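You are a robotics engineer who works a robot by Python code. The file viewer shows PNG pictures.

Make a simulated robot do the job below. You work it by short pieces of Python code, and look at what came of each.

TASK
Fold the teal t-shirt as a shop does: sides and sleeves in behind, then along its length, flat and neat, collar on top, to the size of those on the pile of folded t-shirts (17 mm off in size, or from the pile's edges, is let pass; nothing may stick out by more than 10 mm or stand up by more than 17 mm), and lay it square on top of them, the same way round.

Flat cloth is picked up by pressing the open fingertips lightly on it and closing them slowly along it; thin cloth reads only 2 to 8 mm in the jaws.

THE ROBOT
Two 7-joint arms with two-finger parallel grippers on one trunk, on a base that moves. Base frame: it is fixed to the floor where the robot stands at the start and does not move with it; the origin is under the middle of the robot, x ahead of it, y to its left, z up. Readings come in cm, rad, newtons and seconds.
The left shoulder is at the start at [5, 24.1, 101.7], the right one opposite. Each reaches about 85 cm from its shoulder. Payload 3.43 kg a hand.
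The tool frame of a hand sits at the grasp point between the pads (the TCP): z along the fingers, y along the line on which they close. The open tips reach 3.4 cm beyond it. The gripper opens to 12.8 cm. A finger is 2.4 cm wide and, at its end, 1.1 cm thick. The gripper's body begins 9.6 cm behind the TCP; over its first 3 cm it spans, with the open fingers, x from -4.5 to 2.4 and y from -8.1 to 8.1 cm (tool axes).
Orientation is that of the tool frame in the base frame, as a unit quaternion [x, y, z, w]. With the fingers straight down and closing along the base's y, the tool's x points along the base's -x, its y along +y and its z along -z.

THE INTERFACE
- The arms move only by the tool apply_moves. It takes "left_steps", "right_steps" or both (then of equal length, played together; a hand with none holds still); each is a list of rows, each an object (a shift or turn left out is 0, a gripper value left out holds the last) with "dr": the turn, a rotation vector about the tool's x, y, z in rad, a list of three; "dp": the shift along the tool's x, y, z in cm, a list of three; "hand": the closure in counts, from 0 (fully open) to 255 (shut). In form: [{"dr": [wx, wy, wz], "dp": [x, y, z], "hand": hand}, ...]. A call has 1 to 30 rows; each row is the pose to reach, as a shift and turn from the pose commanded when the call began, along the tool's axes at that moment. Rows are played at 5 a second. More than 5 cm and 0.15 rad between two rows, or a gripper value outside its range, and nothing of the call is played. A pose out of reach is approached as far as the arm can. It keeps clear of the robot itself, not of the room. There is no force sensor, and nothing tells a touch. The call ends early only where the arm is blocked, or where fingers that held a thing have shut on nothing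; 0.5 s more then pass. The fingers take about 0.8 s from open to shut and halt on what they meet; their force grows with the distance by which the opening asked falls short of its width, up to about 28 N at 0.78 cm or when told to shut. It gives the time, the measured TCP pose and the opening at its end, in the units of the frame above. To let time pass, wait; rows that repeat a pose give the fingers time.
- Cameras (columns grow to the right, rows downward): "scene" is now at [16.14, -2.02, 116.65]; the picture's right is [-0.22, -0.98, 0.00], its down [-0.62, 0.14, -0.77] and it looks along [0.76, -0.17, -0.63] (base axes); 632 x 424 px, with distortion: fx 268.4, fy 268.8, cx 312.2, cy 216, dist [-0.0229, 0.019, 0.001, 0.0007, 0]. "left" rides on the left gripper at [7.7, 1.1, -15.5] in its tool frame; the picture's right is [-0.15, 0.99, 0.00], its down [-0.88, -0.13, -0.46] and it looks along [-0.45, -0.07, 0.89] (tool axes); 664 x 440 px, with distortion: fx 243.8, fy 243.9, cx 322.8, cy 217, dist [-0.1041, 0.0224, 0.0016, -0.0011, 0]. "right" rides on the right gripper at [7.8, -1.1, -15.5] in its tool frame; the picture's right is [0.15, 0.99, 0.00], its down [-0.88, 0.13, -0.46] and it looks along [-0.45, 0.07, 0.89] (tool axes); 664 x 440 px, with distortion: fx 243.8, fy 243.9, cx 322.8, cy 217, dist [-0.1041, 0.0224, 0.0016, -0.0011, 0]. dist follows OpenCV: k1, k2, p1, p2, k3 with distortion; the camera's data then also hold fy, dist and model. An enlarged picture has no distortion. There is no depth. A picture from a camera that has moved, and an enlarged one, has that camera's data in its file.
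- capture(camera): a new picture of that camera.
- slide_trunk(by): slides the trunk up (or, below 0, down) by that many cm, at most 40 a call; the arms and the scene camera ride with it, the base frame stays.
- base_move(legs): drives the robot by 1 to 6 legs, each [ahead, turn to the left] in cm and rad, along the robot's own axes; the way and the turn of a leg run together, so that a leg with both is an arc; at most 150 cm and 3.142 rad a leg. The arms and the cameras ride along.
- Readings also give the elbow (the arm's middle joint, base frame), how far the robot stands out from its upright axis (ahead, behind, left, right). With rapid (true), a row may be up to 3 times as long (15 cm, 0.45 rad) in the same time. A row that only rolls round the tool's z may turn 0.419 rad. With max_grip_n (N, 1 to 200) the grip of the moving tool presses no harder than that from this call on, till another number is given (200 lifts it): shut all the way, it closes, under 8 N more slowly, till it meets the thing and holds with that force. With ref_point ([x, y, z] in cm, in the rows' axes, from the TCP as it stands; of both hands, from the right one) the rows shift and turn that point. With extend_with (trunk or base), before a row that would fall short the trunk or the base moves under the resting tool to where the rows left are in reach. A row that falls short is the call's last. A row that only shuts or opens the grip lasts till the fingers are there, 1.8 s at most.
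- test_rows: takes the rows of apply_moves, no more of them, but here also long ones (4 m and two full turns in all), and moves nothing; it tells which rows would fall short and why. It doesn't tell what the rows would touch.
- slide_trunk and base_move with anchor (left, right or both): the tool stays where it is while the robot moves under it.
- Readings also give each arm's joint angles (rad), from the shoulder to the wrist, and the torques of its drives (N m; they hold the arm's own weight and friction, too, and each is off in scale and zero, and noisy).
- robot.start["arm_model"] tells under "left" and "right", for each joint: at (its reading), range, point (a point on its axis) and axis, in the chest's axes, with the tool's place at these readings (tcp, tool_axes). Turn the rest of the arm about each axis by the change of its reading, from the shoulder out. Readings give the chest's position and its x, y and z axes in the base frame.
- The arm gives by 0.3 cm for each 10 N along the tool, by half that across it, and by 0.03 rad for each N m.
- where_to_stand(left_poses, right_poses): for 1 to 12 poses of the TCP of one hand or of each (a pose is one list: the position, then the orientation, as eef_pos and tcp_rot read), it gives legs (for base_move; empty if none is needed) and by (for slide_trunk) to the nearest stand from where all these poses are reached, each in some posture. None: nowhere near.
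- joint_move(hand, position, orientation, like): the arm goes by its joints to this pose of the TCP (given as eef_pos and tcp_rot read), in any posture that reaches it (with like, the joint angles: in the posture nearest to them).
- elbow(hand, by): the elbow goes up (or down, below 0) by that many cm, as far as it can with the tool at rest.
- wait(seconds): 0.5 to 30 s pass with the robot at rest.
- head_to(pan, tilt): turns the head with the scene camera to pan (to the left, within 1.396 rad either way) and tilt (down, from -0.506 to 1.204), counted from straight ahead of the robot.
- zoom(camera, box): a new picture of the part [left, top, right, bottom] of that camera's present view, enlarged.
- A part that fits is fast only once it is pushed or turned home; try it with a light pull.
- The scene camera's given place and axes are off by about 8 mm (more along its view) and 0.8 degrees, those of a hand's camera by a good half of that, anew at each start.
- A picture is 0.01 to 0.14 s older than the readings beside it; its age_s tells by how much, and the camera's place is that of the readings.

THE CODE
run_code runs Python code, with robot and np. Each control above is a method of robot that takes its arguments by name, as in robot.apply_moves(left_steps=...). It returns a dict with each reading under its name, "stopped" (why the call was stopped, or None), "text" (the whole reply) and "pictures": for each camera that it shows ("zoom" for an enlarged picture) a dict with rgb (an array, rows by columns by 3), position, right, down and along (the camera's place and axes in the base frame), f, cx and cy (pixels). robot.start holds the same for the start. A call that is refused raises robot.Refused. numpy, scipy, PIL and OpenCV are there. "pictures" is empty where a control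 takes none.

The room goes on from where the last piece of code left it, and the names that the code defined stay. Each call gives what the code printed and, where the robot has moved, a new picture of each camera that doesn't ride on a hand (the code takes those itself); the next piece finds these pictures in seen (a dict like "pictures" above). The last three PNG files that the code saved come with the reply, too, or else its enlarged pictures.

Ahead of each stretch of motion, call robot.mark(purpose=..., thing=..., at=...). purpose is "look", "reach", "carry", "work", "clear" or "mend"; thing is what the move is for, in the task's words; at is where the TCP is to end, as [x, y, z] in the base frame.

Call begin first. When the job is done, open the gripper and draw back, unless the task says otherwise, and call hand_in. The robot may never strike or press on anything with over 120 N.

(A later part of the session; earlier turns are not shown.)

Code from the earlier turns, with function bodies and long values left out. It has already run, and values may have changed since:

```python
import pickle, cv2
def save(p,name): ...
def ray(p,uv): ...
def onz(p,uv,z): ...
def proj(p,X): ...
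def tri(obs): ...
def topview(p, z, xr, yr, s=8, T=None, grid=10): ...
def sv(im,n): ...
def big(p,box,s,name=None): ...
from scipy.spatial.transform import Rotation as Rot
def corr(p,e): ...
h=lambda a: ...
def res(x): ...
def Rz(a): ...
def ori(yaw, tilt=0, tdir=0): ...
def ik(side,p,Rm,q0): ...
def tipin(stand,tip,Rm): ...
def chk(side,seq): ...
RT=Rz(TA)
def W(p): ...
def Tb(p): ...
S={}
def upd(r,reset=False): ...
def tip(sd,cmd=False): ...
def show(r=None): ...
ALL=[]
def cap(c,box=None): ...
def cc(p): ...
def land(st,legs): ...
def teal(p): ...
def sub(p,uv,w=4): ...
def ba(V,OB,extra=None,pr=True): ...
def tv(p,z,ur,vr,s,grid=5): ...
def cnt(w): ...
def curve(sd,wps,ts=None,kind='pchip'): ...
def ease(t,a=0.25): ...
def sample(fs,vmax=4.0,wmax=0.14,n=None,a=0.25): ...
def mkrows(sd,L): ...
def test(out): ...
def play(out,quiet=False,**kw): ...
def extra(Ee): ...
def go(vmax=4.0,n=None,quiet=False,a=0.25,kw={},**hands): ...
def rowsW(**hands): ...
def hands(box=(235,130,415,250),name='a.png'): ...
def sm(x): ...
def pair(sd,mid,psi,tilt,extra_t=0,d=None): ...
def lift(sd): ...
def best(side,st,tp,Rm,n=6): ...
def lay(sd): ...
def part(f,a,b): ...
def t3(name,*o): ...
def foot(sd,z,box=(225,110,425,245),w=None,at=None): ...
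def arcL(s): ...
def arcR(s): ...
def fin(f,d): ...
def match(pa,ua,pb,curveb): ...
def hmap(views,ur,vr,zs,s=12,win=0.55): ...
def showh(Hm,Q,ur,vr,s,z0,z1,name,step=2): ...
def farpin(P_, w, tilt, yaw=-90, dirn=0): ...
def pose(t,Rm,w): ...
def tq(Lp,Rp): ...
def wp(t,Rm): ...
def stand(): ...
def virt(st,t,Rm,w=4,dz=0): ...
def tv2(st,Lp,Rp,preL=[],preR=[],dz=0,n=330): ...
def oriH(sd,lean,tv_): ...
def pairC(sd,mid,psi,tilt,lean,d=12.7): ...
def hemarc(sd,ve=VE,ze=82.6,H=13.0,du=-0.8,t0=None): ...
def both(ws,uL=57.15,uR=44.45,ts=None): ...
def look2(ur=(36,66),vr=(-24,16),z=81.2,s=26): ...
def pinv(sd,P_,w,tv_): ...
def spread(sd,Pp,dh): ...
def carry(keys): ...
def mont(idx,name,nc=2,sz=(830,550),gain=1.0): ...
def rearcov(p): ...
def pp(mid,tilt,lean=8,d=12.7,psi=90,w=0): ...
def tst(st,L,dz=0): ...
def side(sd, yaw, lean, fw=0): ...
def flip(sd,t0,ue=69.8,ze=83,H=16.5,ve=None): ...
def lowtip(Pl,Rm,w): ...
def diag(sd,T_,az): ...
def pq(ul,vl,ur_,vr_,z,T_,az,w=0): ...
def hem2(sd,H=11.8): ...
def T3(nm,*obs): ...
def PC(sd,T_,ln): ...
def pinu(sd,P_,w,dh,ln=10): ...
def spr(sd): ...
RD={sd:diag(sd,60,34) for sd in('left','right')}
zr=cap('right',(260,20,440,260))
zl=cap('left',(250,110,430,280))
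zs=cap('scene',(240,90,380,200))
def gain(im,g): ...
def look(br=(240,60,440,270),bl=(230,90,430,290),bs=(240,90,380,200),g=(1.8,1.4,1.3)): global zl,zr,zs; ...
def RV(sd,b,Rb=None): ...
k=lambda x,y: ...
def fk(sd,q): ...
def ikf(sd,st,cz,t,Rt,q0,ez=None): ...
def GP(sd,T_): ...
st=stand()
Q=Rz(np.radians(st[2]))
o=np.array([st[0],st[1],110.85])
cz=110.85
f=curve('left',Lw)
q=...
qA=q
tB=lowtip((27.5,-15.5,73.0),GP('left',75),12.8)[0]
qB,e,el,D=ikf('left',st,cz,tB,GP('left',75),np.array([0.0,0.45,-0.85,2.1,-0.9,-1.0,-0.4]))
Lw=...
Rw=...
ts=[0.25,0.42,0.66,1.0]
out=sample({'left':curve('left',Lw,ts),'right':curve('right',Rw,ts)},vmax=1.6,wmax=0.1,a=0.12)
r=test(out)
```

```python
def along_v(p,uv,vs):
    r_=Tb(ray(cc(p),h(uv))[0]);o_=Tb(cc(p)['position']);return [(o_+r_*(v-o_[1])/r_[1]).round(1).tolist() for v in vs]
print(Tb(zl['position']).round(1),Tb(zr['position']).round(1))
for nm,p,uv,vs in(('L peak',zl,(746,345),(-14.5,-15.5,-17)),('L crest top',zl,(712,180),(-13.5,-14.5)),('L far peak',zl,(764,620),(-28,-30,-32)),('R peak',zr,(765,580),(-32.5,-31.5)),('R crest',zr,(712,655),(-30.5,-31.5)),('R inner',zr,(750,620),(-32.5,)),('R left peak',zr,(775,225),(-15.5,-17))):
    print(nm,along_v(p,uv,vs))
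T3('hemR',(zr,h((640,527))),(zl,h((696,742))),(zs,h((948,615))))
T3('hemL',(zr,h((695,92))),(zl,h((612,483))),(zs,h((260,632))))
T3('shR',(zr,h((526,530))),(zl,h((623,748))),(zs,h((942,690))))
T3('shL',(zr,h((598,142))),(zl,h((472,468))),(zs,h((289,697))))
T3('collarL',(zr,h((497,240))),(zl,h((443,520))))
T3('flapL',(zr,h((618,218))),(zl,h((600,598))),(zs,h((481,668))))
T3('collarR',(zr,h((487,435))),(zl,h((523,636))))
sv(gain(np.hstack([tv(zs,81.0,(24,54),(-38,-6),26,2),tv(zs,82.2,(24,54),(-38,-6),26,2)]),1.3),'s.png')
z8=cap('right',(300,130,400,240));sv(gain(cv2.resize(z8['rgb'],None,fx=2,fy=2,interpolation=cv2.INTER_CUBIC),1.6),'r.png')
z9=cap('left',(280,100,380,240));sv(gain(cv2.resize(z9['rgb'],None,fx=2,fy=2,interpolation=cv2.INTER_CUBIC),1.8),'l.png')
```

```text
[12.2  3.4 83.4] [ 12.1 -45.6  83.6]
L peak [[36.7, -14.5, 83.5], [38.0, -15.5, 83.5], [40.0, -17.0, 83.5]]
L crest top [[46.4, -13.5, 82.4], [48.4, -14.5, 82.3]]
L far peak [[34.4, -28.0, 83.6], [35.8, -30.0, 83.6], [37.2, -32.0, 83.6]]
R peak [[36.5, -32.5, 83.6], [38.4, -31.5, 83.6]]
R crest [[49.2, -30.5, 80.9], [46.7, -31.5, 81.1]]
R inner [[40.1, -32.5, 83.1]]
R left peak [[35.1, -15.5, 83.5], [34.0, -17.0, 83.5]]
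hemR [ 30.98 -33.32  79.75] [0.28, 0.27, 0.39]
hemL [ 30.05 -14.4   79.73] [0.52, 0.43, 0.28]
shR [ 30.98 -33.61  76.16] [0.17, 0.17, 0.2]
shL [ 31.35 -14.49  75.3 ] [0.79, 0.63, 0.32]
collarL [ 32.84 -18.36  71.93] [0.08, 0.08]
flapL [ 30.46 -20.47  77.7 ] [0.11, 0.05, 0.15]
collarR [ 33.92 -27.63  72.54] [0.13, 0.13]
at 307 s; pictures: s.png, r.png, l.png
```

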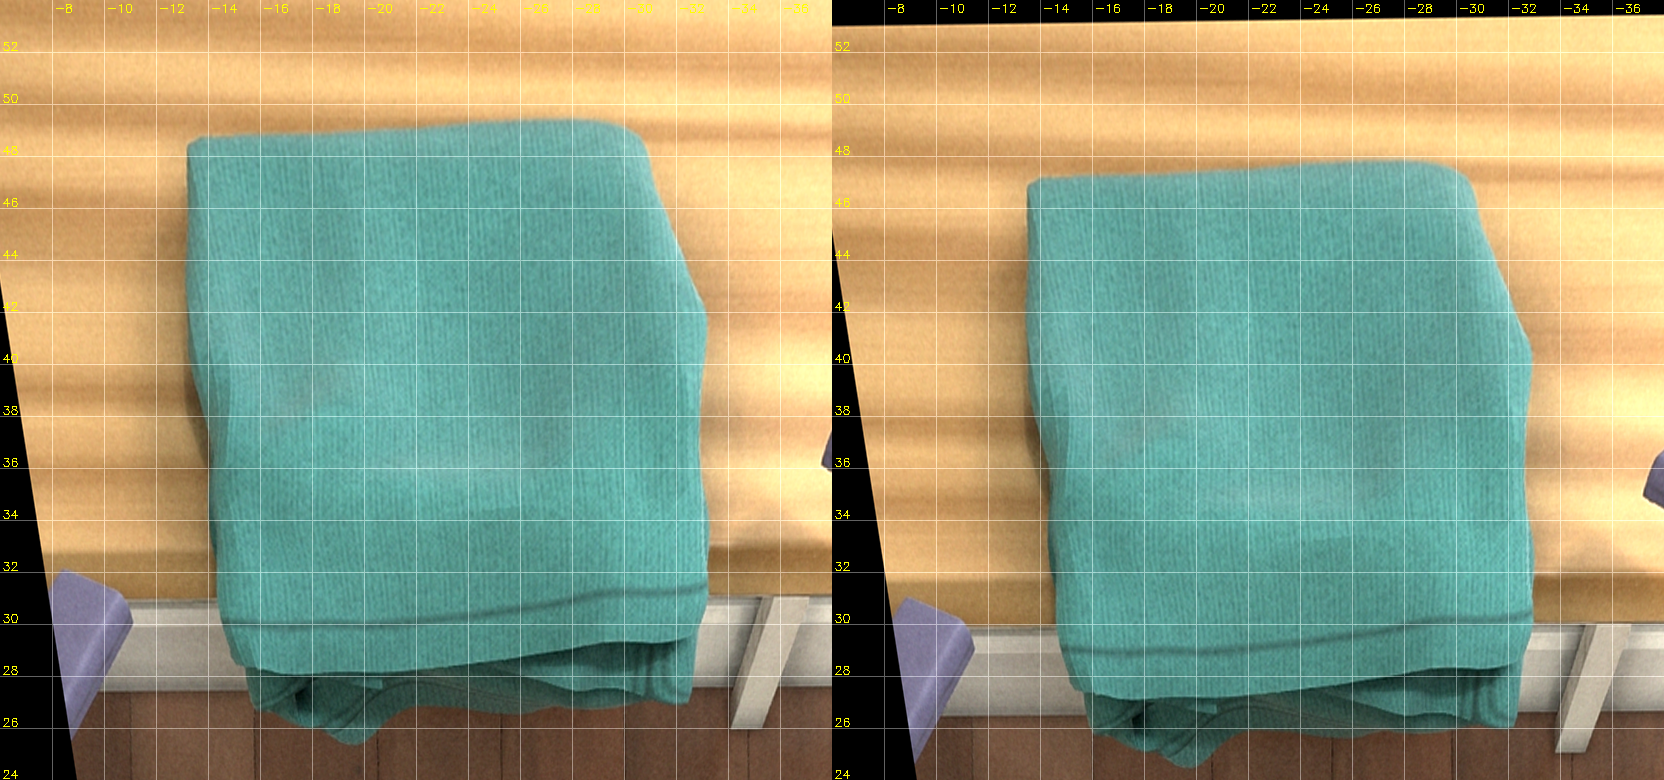

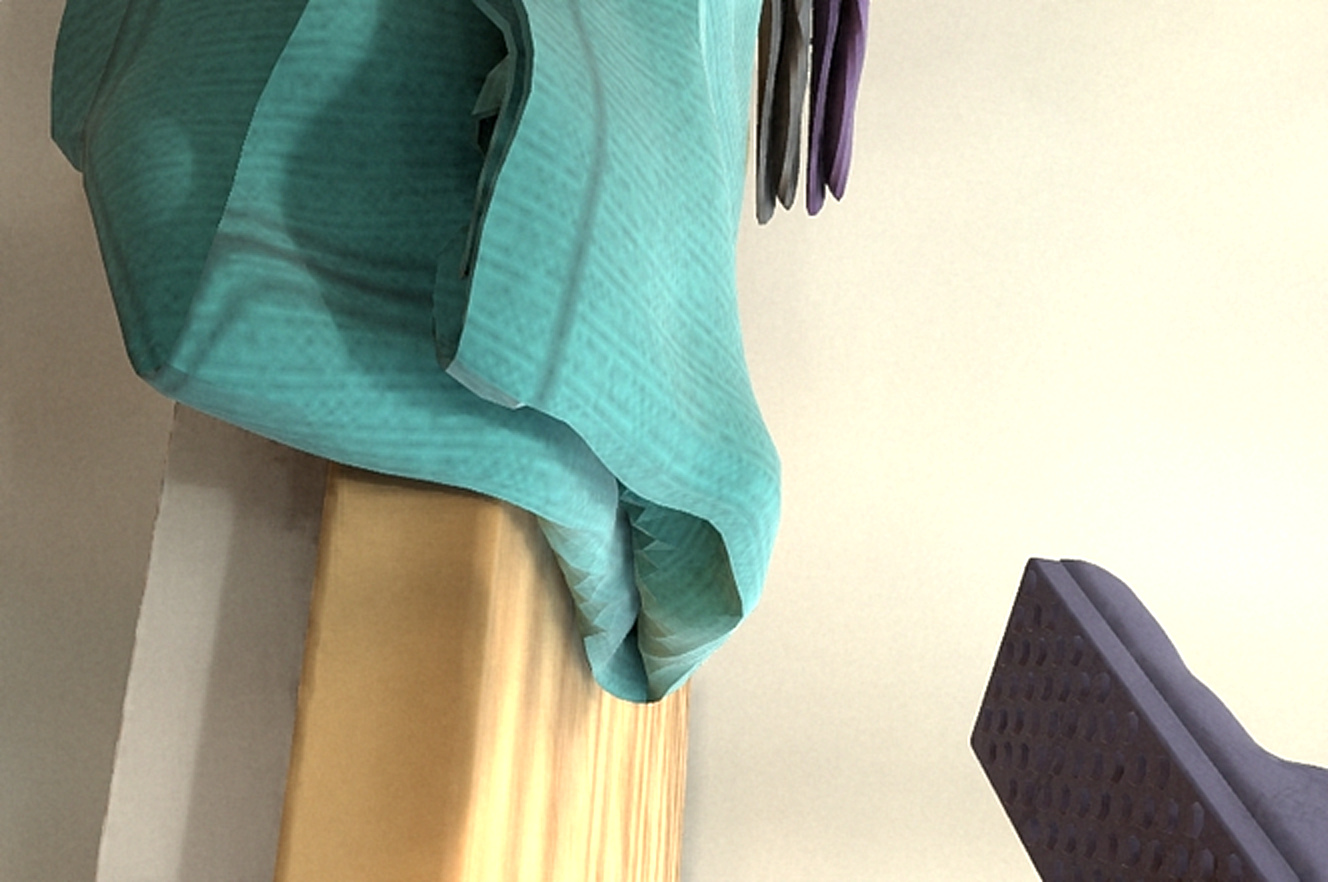

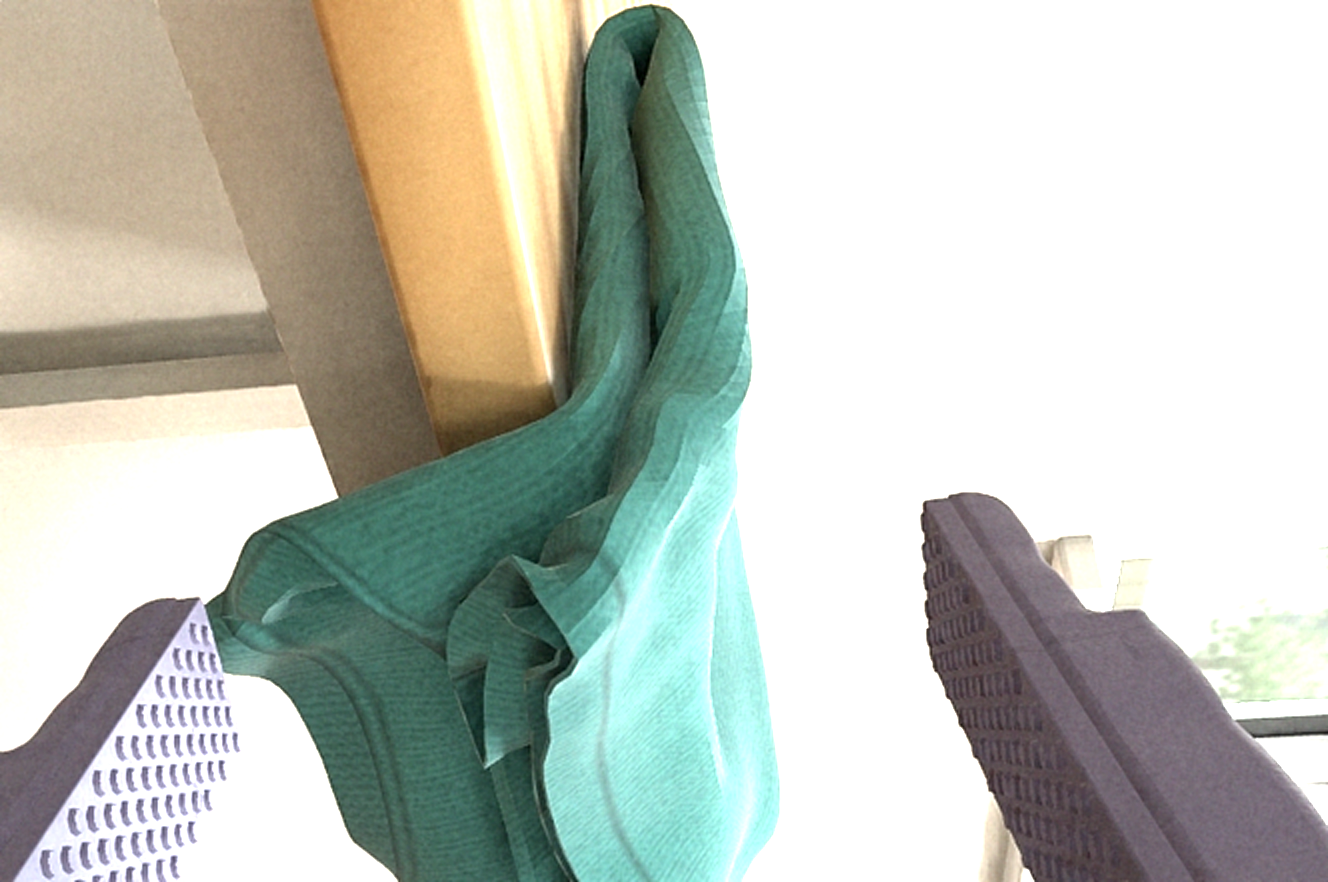

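```python
def uz_line(p,uv):
    r_=Tb(ray(cc(p),uv)[0]);o_=Tb(cc(p)['position']);return o_[[0,2]],r_[[0,2]]/r_[0]
Ls={'r now':uz_line(zr,h((497,750))),'r now2':uz_line(zr,h((611,60))),'l now':uz_line(zl,h((420,180))),'slab r':uz_line(zr,h((568,750))),'slab l':uz_line(zl,h((505,180))),
    'r 287':uz_line(ALL[287],h((262,770))),'slab 287':uz_line(ALL[287],h((296,770))),'r 290':uz_line(ALL[290],h((470,100))),'r294':uz_line(ALL[294],h((418,760))),'slab294':uz_line(ALL[294],h((468,760)))}
for k_,(o_,d_) in Ls.items():print(k_,o_.round(1),[round(o_[1]+d_[1]*(u-o_[0]),1) for u in(34.1,36,38,40,42)])
mont([287,294],'s.png')
```

```text
r now [11.8 83.6] [np.float64(75.2), np.float64(74.5), np.float64(73.7), np.float64(73.0), np.float64(72.2)]
r now2 [11.8 83.6] [np.float64(75.0), np.float64(74.3), np.float64(73.5), np.float64(72.8), np.float64(72.0)]
l now [12.2 83.9] [np.float64(75.3), np.float64(74.5), np.float64(73.7), np.float64(72.9), np.float64(72.1)]
slab r [11.8 83.6] [np.float64(77.6), np.float64(77.1), np.float64(76.5), np.float64(76.0), np.float64(75.4)]
slab l [12.2 83.9] [np.float64(77.5), np.float64(77.0), np.float64(76.4), np.float64(75.8), np.float64(75.2)]
r 287 [14.7 94.5] [np.float64(77.2), np.float64(75.5), np.float64(73.7), np.float64(71.9), np.float64(70.1)]
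slab 287 [14.7 94.5] [np.float64(78.2), np.float64(76.6), np.float64(74.9), np.float64(73.3), np.float64(71.6)]
r 290 [14.7 94.5] [np.float64(77.1), np.float64(75.4), np.float64(73.6), np.float64(71.8), np.float64(70.0)]
r294 [14.  90.1] [np.float64(76.3), np.float64(75.0), np.float64(73.6), np.float64(72.2), np.float64(70.8)]
slab294 [14.  90.1] [np.float64(78.0), np.float64(76.8), np.float64(75.6), np.float64(74.4), np.float64(73.2)]
at 307 s; pictures: s.png
```

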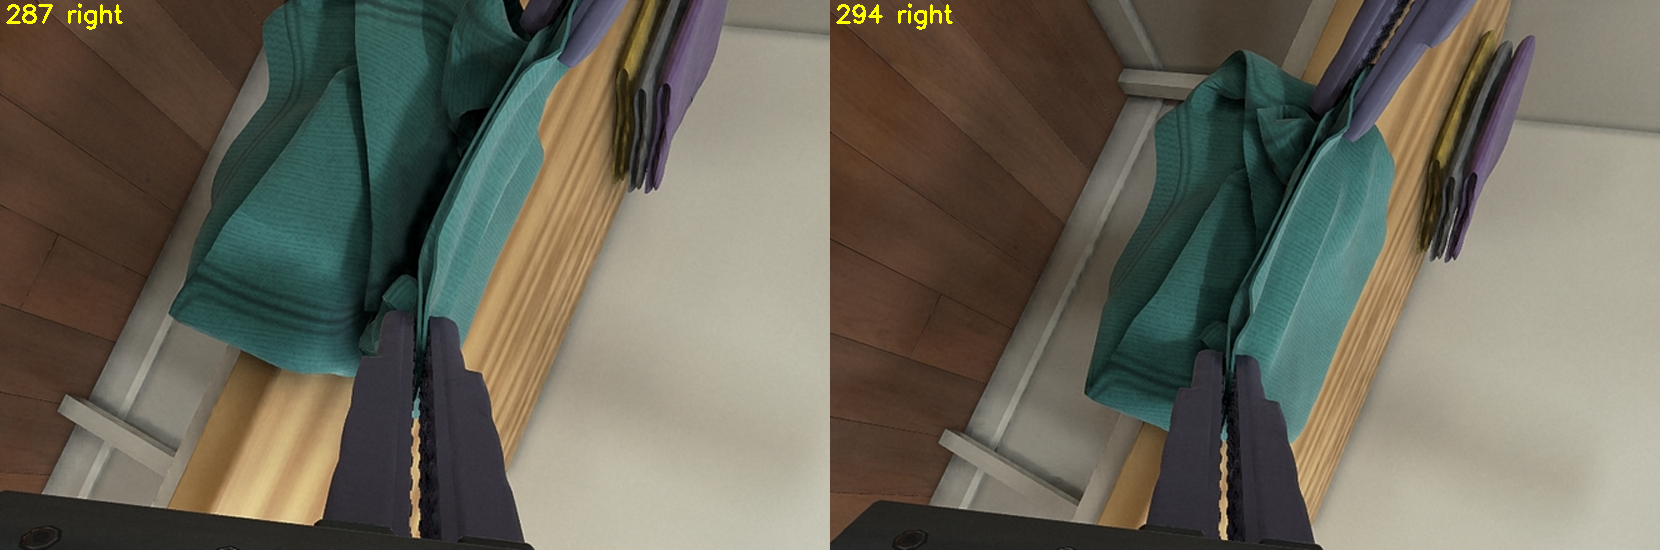

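```python
qA=np.array(S['r']['left_joint angles']);cz=S['r']['chest position'][2];o=np.array([st[0],st[1],cz])
for tB,TB,lB in(((25.5,-12,79.5),86,20),((25.5,-12,79.5),84,24),((25,-12,79),84,28)):
  RB=PC('left',TB,lB)
  for q0 in([-0.35,0.38,-0.4,2.18,-1.0,-0.3,-0.3],):
    qB,e,el,D=ikf('left',st,cz,tB,RB,np.array(q0));print('B',qB.round(2),e,el,D)
    for s in np.linspace(0,1,7):
        p,Rm,pts=fk('left',qA+(qB-qA)*s);Rm=Q@Rm;t=Q@p+o+3.4*Rm[:,2];print('   ',t.round(1),(t+5*Rm[:,1]).round(1),(t-5*Rm[:,1]).round(1),(Q@pts[3]+o).round(0))
```

```text
B [-0.5   0.33 -0.35  2.13 -1.12 -0.13 -0.32] 0.00020409412268267626 [-26.63  10.55  83.97] 33.01868162459093
    [ 26.  -11.7  80.9] [ 26.5 -11.6  85.9] [ 25.6 -11.7  76. ] [-26.  12.  84.]
    [ 25.6 -12.7  81.6] [ 25.9 -12.6  86.6] [ 25.3 -12.8  76.6] [-26.  12.  84.]
    [ 25.4 -13.1  82.1] [ 25.5 -13.   87.1] [ 25.2 -13.3  77.1] [-26.  11.  84.]
    [ 25.4 -13.   82.4] [ 25.4 -12.9  87.3] [ 25.3 -13.2  77.4] [-26.  11.  84.]
    [ 25.5 -12.7  82. ] [ 25.5 -12.5  87. ] [ 25.4 -12.8  77. ] [-26.  11.  84.]
    [ 25.6 -12.2  81.1] [ 25.7 -12.1  86.1] [ 25.4 -12.3  76.1] [-27.  11.  84.]
    [ 25.5 -12.   79.5] [ 25.8 -12.   84.5] [ 25.2 -12.   74.5] [-27.  11.  84.]
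B [-0.44  0.51 -0.41  2.15 -0.99 -0.18 -0.29] 3.406229886107906e-05 [-24.06  15.38  85.06] 32.49591443902704
    [ 26.  -11.7  80.9] [ 26.5 -11.6  85.9] [ 25.6 -11.7  76. ] [-26.  12.  84.]
    [ 25.5 -12.9  82. ] [ 25.8 -12.8  87. ] [ 25.2 -13.   77. ] [-26.  12.  84.]
    [ 25.3 -13.4  82.9] [ 25.3 -13.2  87.9] [ 25.2 -13.6  77.9] [-25.  13.  84.]
    [ 25.3 -13.3  83.2] [ 25.3 -13.   88.2] [ 25.3 -13.6  78.2] [-25.  14.  85.]
    [ 25.5 -12.8  82.8] [ 25.5 -12.6  87.8] [ 25.4 -13.1  77.8] [-25.  14.  85.]
    [ 25.6 -12.3  81.6] [ 25.8 -12.1  86.6] [ 25.4 -12.5  76.6] [-24.  15.  85.]
    [ 25.5 -12.   79.5] [ 26.  -12.   84.5] [ 25.  -12.   74.5] [-24.  15.  85.]
B [-0.45  0.53 -0.36  2.13 -0.98 -0.07 -0.26] 8.373503388283013e-05 [-24.24  16.04  85.52] 33.10203412979563
    [ 26.  -11.7  80.9] [ 26.5 -11.6  85.9] [ 25.6 -11.7  76. ] [-26.  12.  84.]
    [ 25.5 -12.7  81.3] [ 25.8 -12.6  86.2] [ 25.1 -12.7  76.3] [-26.  12.  84.]
    [ 25.1 -13.1  81.5] [ 25.4 -13.   86.5] [ 24.9 -13.2  76.5] [-25.  13.  84.]
    [ 25.  -13.2  81.6] [ 25.2 -13.   86.6] [ 24.8 -13.3  76.6] [-25.  14.  85.]
    [ 25.  -12.9  81.2] [ 25.3 -12.7  86.2] [ 24.8 -13.   76.2] [-25.  15.  85.]
    [ 25.1 -12.4  80.4] [ 25.4 -12.3  85.4] [ 24.7 -12.5  75.4] [-25.  15.  85.]
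    [ 25. -12.  79.] [ 25.5 -12.   84. ] [ 24.5 -12.   74. ] [-24.  16.  86.]
at 307 s; pictures: none, as the robot has not moved
```

```python
tB=np.array((25.5,-12.8,79.0));RB=PC('left',84,19)
qB,e,el,D=ikf('left',st,cz,tB,RB,np.array([-0.38,0.45,-0.45,2.16,-1.1,-0.35,-0.25]));print('B',qB.round(2),e,el,D)
robot.mark(purpose='reach',thing='open end of the teal t-shirt',at=list(W(tB-3.4*RB[:,2])))
try:
    r=robot.joint_move(hand='left',position=list(W(tB-3.4*RB[:,2])),orientation=list(Rot.from_matrix(RT@RB).as_quat()),like=list(qB))
    upd(r);S['cleft']=(tB-3.4*RB[:,2],RB);show()
except robot.Refused as e:print('refused',e)
```

```text
B [-0.43  0.44 -0.48  2.14 -1.14 -0.3  -0.23] 4.831004037258616e-05 [-24.35  13.3   84.12] 32.79634178263167
t 310.2 stopped None stand [-19.27 -23.08] -0.3 chest z 110.83 out [52.0, 28.0, 43.0, 52.0]
  left tip [ 25.53 -12.76  78.97] cmd [ 25.5 -12.8  79. ] w 9.86 elb [-24.3   13.42  84.1 ] q [-0.42  0.44 -0.49  2.14 -1.14 -0.31 -0.23] tq [ 1.83  1.88  0.9   6.66 -0.25  0.23 -0.01]
  right tip [ 30.15 -36.53  79.96] cmd [ 30.16 -36.5   79.98] w 12.8 elb [-14.88 -68.14  88.  ] q [-0.1   0.77 -0.31  1.89 -1.18  0.43 -2.7 ] tq [ 5.24  4.48  4.19  4.97  0.45 -0.17  0.03]
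at 310 s; pictures: scene
```

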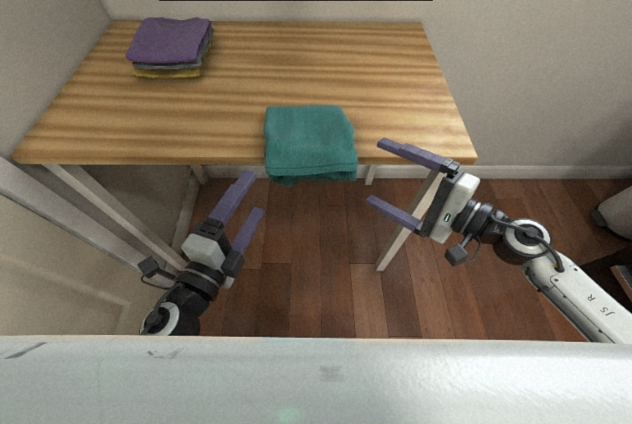

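```python
GL,GR=GP('left',84),GP('right',78)
Lw=[lowtip((28.5,-14.8,72.0),PC('left',84,10),12.8),lowtip((33,-16.2,71.8),GL,12.8),lowtip((36.8,-16.4,71.8),GL,12.8)]
Rw=[lowtip((31,-35.5,72.9),GR,12.8),lowtip((34,-33,72.5),GR,12.8),lowtip((35.7,-29.9,72.6),GR,12.8)]
out=sample({'left':curve('left',Lw),'right':curve('right',Rw)},vmax=1.8,wmax=0.1)
r=test(out)
if 'every row' in r['text']:
    robot.mark(purpose='reach',thing='open end of the teal t-shirt',at=list(W((33.5,-23.5,78.5))))
    play(out);look(br=(170,60,470,300),bl=(170,60,470,300),bs=(240,90,390,210),g=(1.6,1.5,1.3))
```

```text
TEST 12 rows: every row is in reach
t 312.9 stopped None stand [-19.27 -23.08] -0.3 chest z 110.85 out [59.0, 28.0, 33.0, 47.0]
  left tip [ 37.46 -16.39  78.23] cmd [ 37.47 -16.4   78.16] w 12.74 elb [-13.42   4.21  79.9 ] q [-0.03  0.14 -0.62  1.77 -1.12 -0.57 -0.34] tq [ 5.98 -2.44  0.65  6.16 -0.48  0.37 -0.12]
  right tip [ 37.02 -29.9   78.83] cmd [ 37.03 -29.9   78.86] w 12.8 elb [ -7.75 -62.78  84.9 ] q [ 0.19  0.56 -0.52  1.66 -1.33  0.39 -2.67] tq [ 8.52  1.07  4.16  5.03  0.39 -0.22 -0.05]
pics 305 306 307
at 313 s; pictures: scene, r.png, l.png, s.png
```

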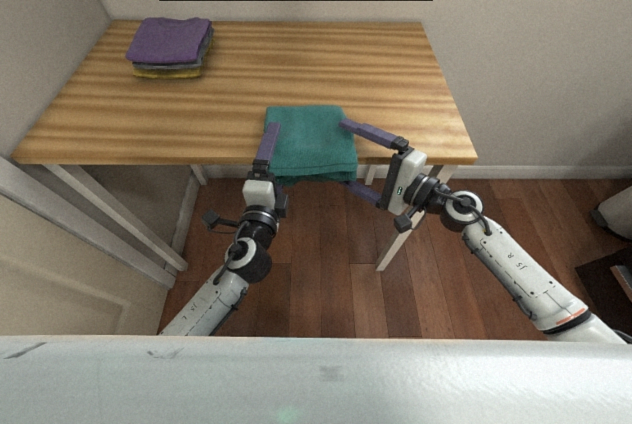

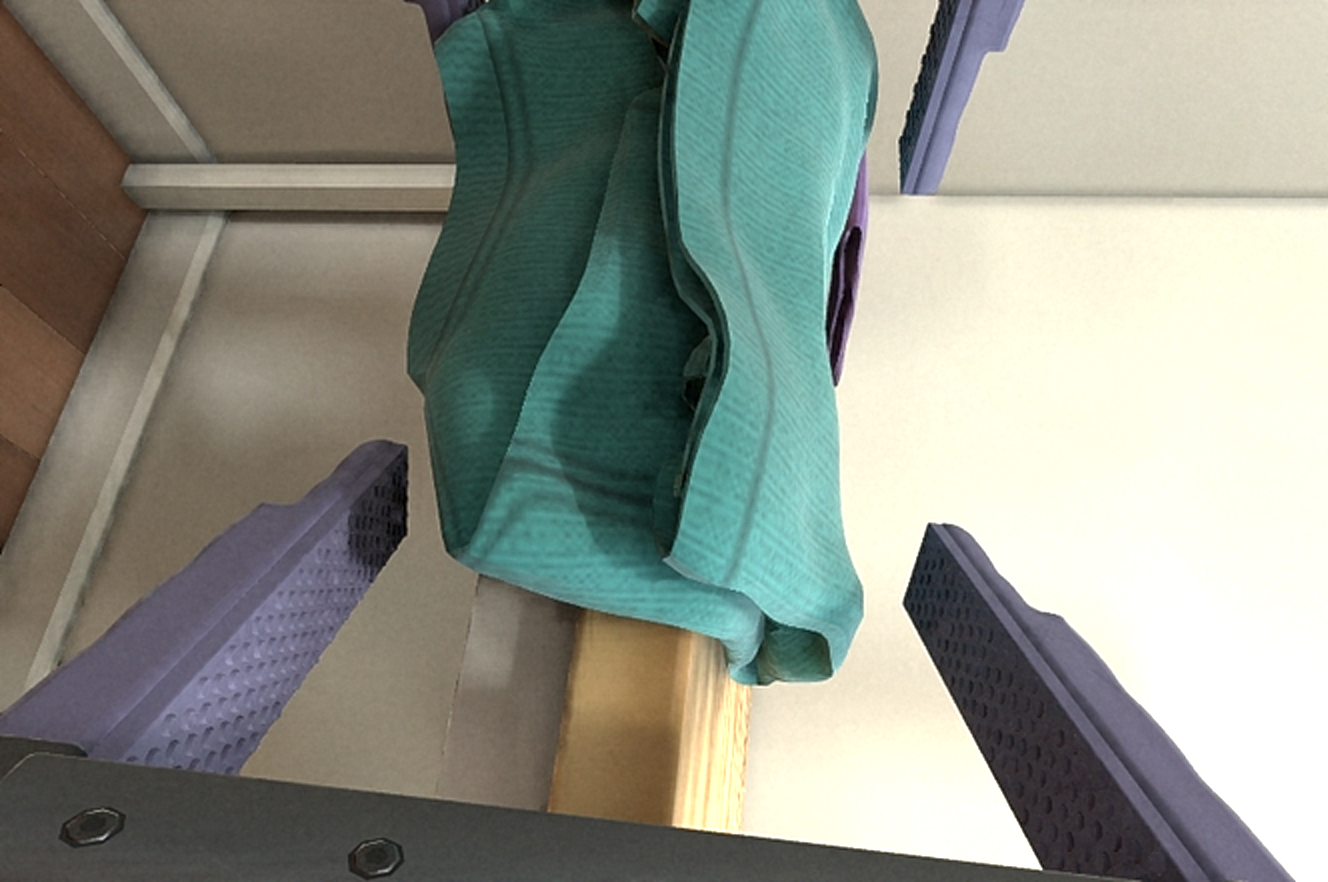

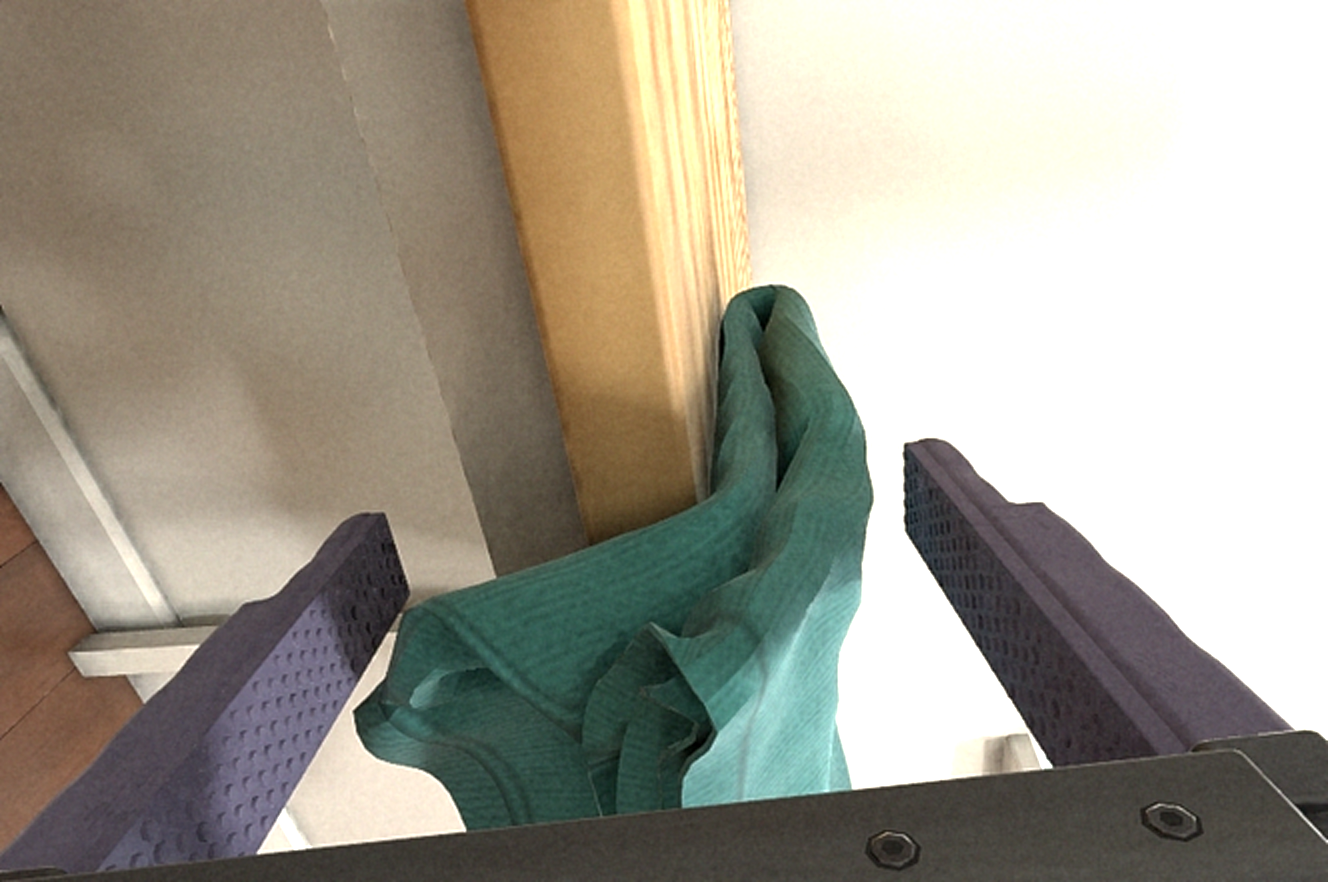

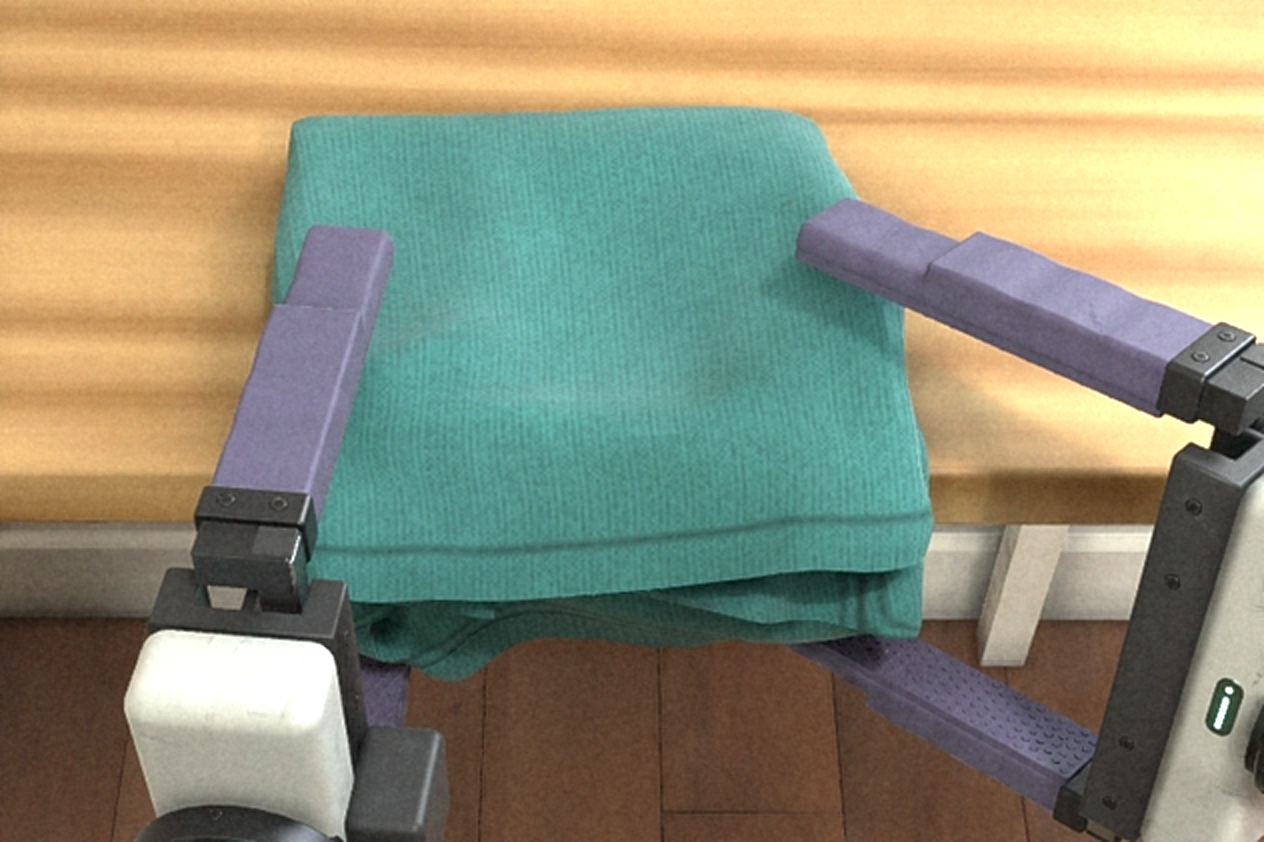

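```python
Lw=[lowtip((u,-16.5,z),GL,w) for u,z,w in((37.0,72.4,12.8),(35.3,73.2,12),(33.8,74.5,10.7),(32.7,76.2,9),(32.0,78.1,6.8),(31.9,79.8,4.6))]
Rw=[lowtip((u,-29.9,z),GR,w) for u,z,w in((35.6,73.0,12.6),(35.0,73.8,11.8),(34.1,74.8,10.7),(33.0,76.1,9),(32.2,78.0,6.8),(31.9,79.8,4.6))]
out=sample({'left':curve('left',Lw),'right':curve('right',Rw)},vmax=0.8,wmax=0.1)
r=test(out)
if 'every row' in r['text']:
    play(out);look(br=(200,40,470,280),bl=(190,80,460,300),bs=(240,90,390,210),g=(1.6,1.5,1.3))
```

```text
TEST 23 rows: every row is in reach
t 318.0 stopped None stand [-19.27 -23.08] -0.3 chest z 110.89 out [53.0, 28.0, 36.0, 52.0]
  left tip [ 32.19 -16.49  82.13] cmd [ 32.14 -16.5   82.09] w 4.56 elb [-16.43   6.34  80.4 ] q [-0.12  0.21 -0.7   2.03 -1.04 -0.72 -0.47] tq [ 3.91 -1.64  1.01  6.21 -0.72  0.61  0.08]
  right tip [ 32.39 -29.87  81.98] cmd [ 32.38 -29.9   82.05] w 4.62 elb [ -9.92 -67.18  87.6 ] q [ 0.13  0.74 -0.59  1.91 -1.51  0.23 -2.39] tq [ 7.06  2.71  4.76  5.07  0.25 -0.55  0.  ]
pics 308 309 310
at 318 s; pictures: scene, r.png, l.png, s.png
```

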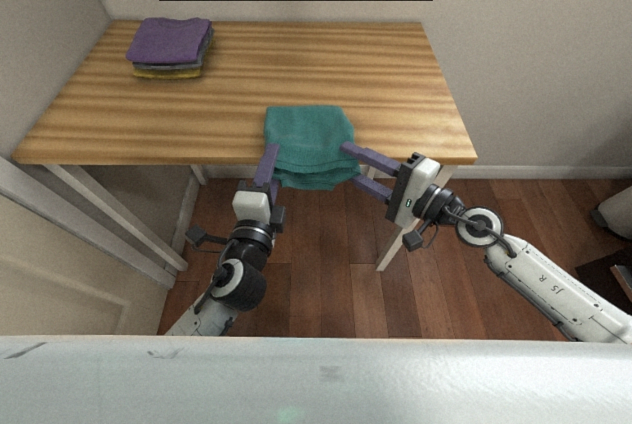

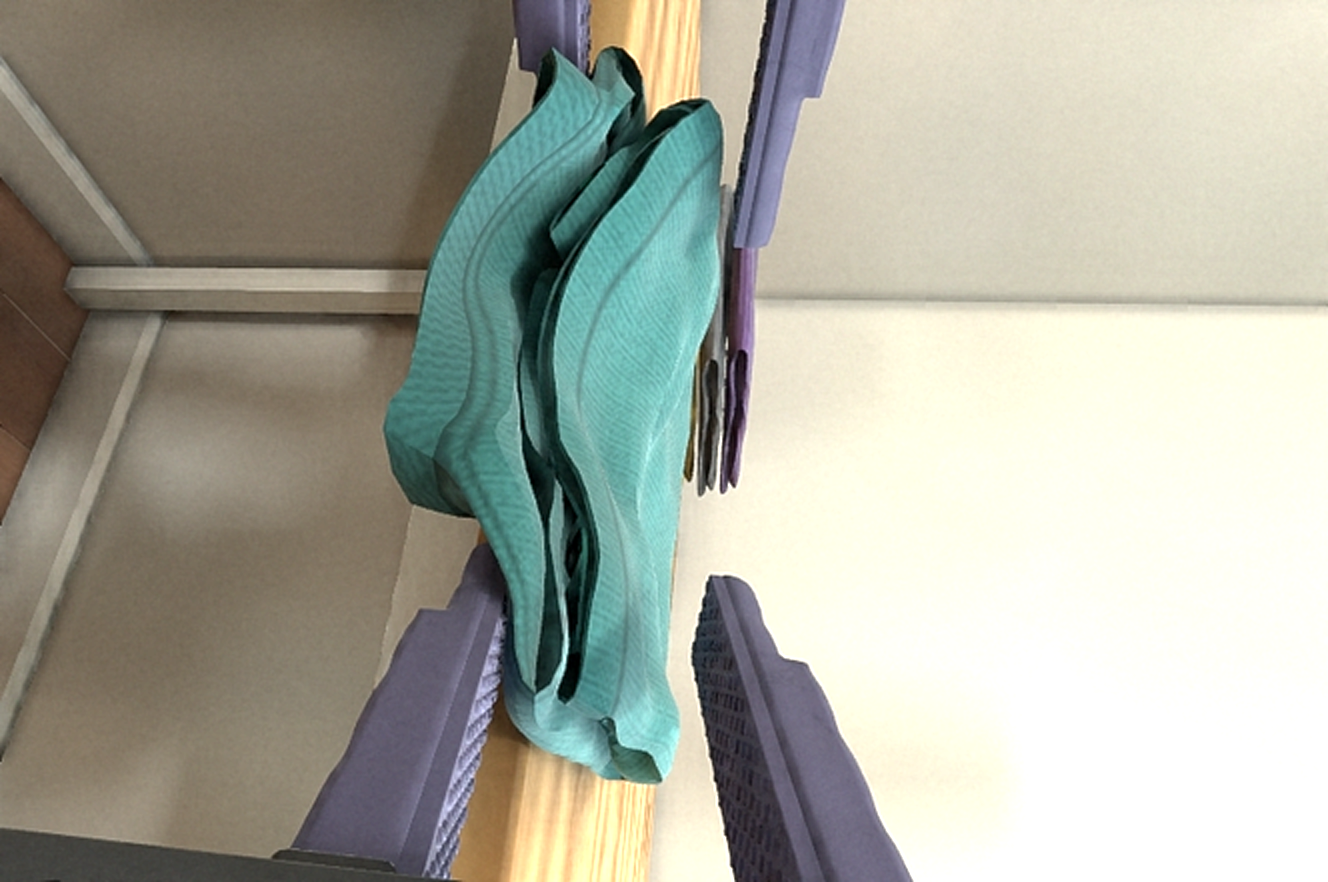

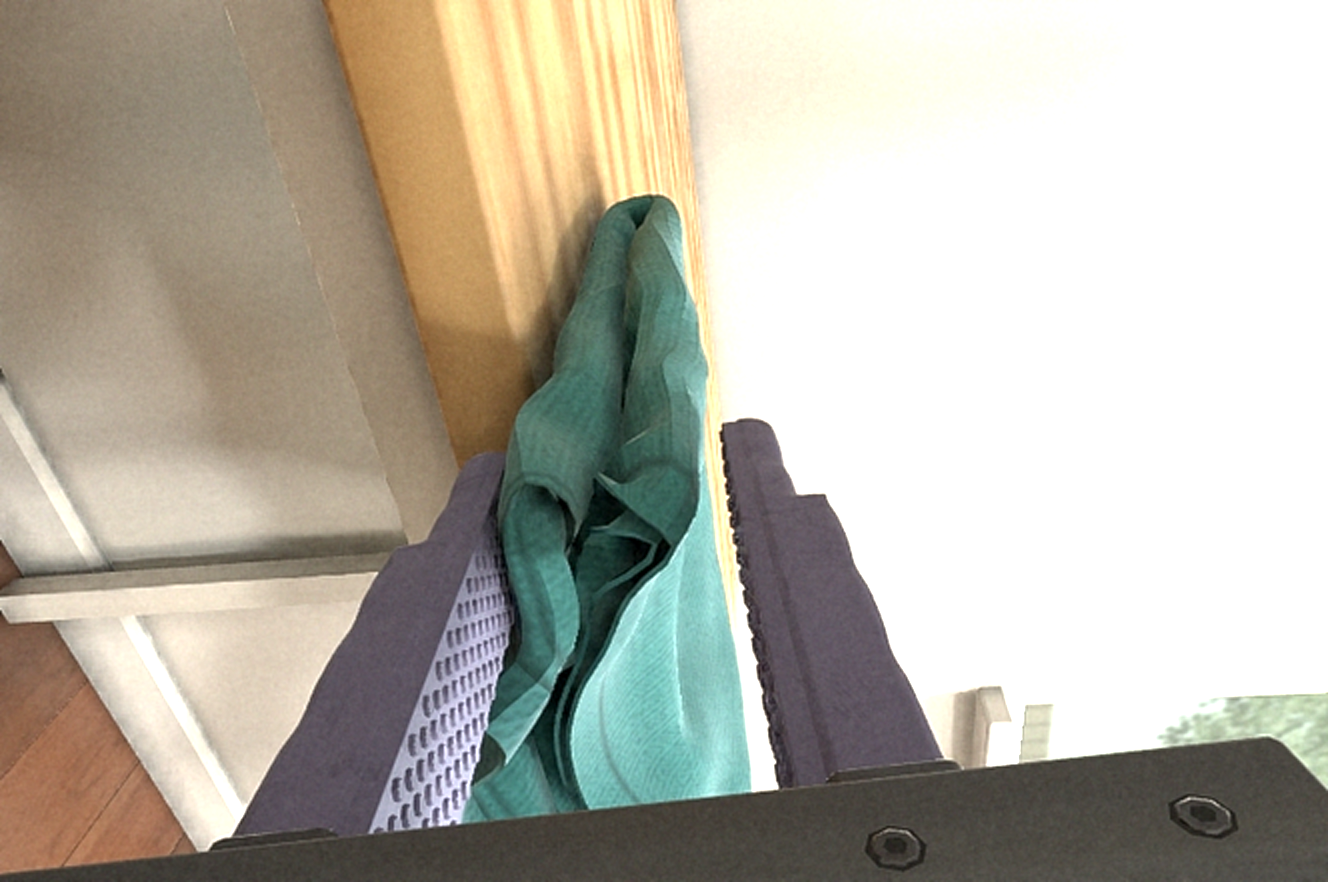

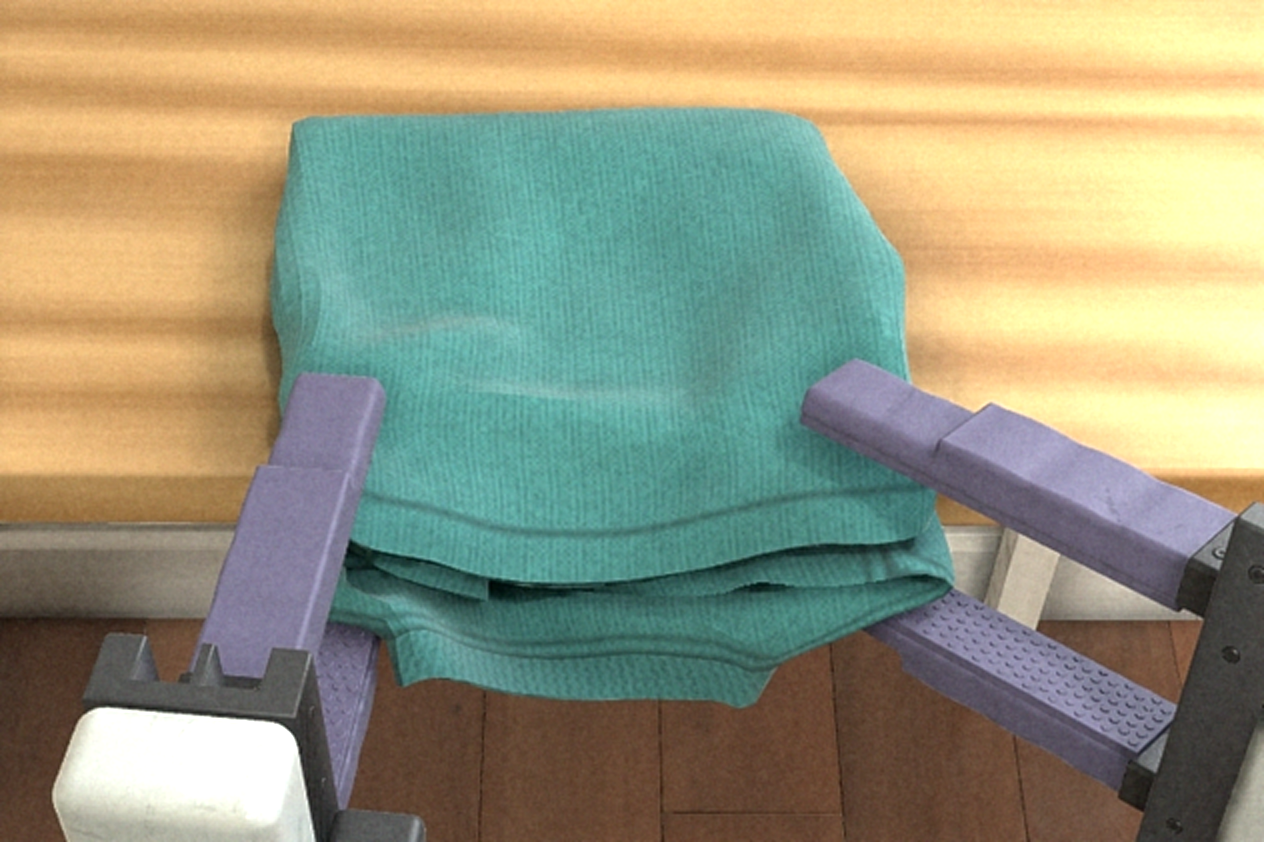

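```python
T3('hemR',(zr,h((566,700))),(zs,h((925,540))))
T3('shR',(zr,h((537,692))),(zs,h((950,585))))
T3('hemL',(zr,h((690,100))),(zl,h((600,476))))
T3('hemL top',(zr,h((710,103))),(zl,h((697,520))))
T3('shL',(zr,h((612,48))),(zl,h((525,480))))
T3('collarL',(zr,h((556,48))),(zs,h((402,686))),(zl,h((503,760))))
T3('collarR',(zr,h((410,503))),(zs,h((750,706))))
look(br=(310,170,390,260),bl=(270,170,370,280),bs=(240,90,390,210),g=(1.8,1.8,1.3))
sv(gain(tv(zs,81.3,(22,52),(-38,-6),28,2),1.3),'s.png')
```

```text
hemR [ 30.34 -33.08  81.44] [0.26, 0.26]
shR [ 28.81 -33.58  81.2 ] [0.12, 0.12]
hemL [ 30.02 -14.89  82.6 ] [0.37, 0.37]
hemL top [ 29.6  -15.82  83.82] [0.23, 0.23]
shL [ 29.02 -14.35  80.87] [0.15, 0.15]
collarL [ 26.09 -18.41  80.15] [0.29, 0.36, 0.22]
collarR [ 28.34 -28.78  77.27] [1.07, 1.07]
pics 311 312 313
at 318 s; pictures: r.png, l.png, s.png
```

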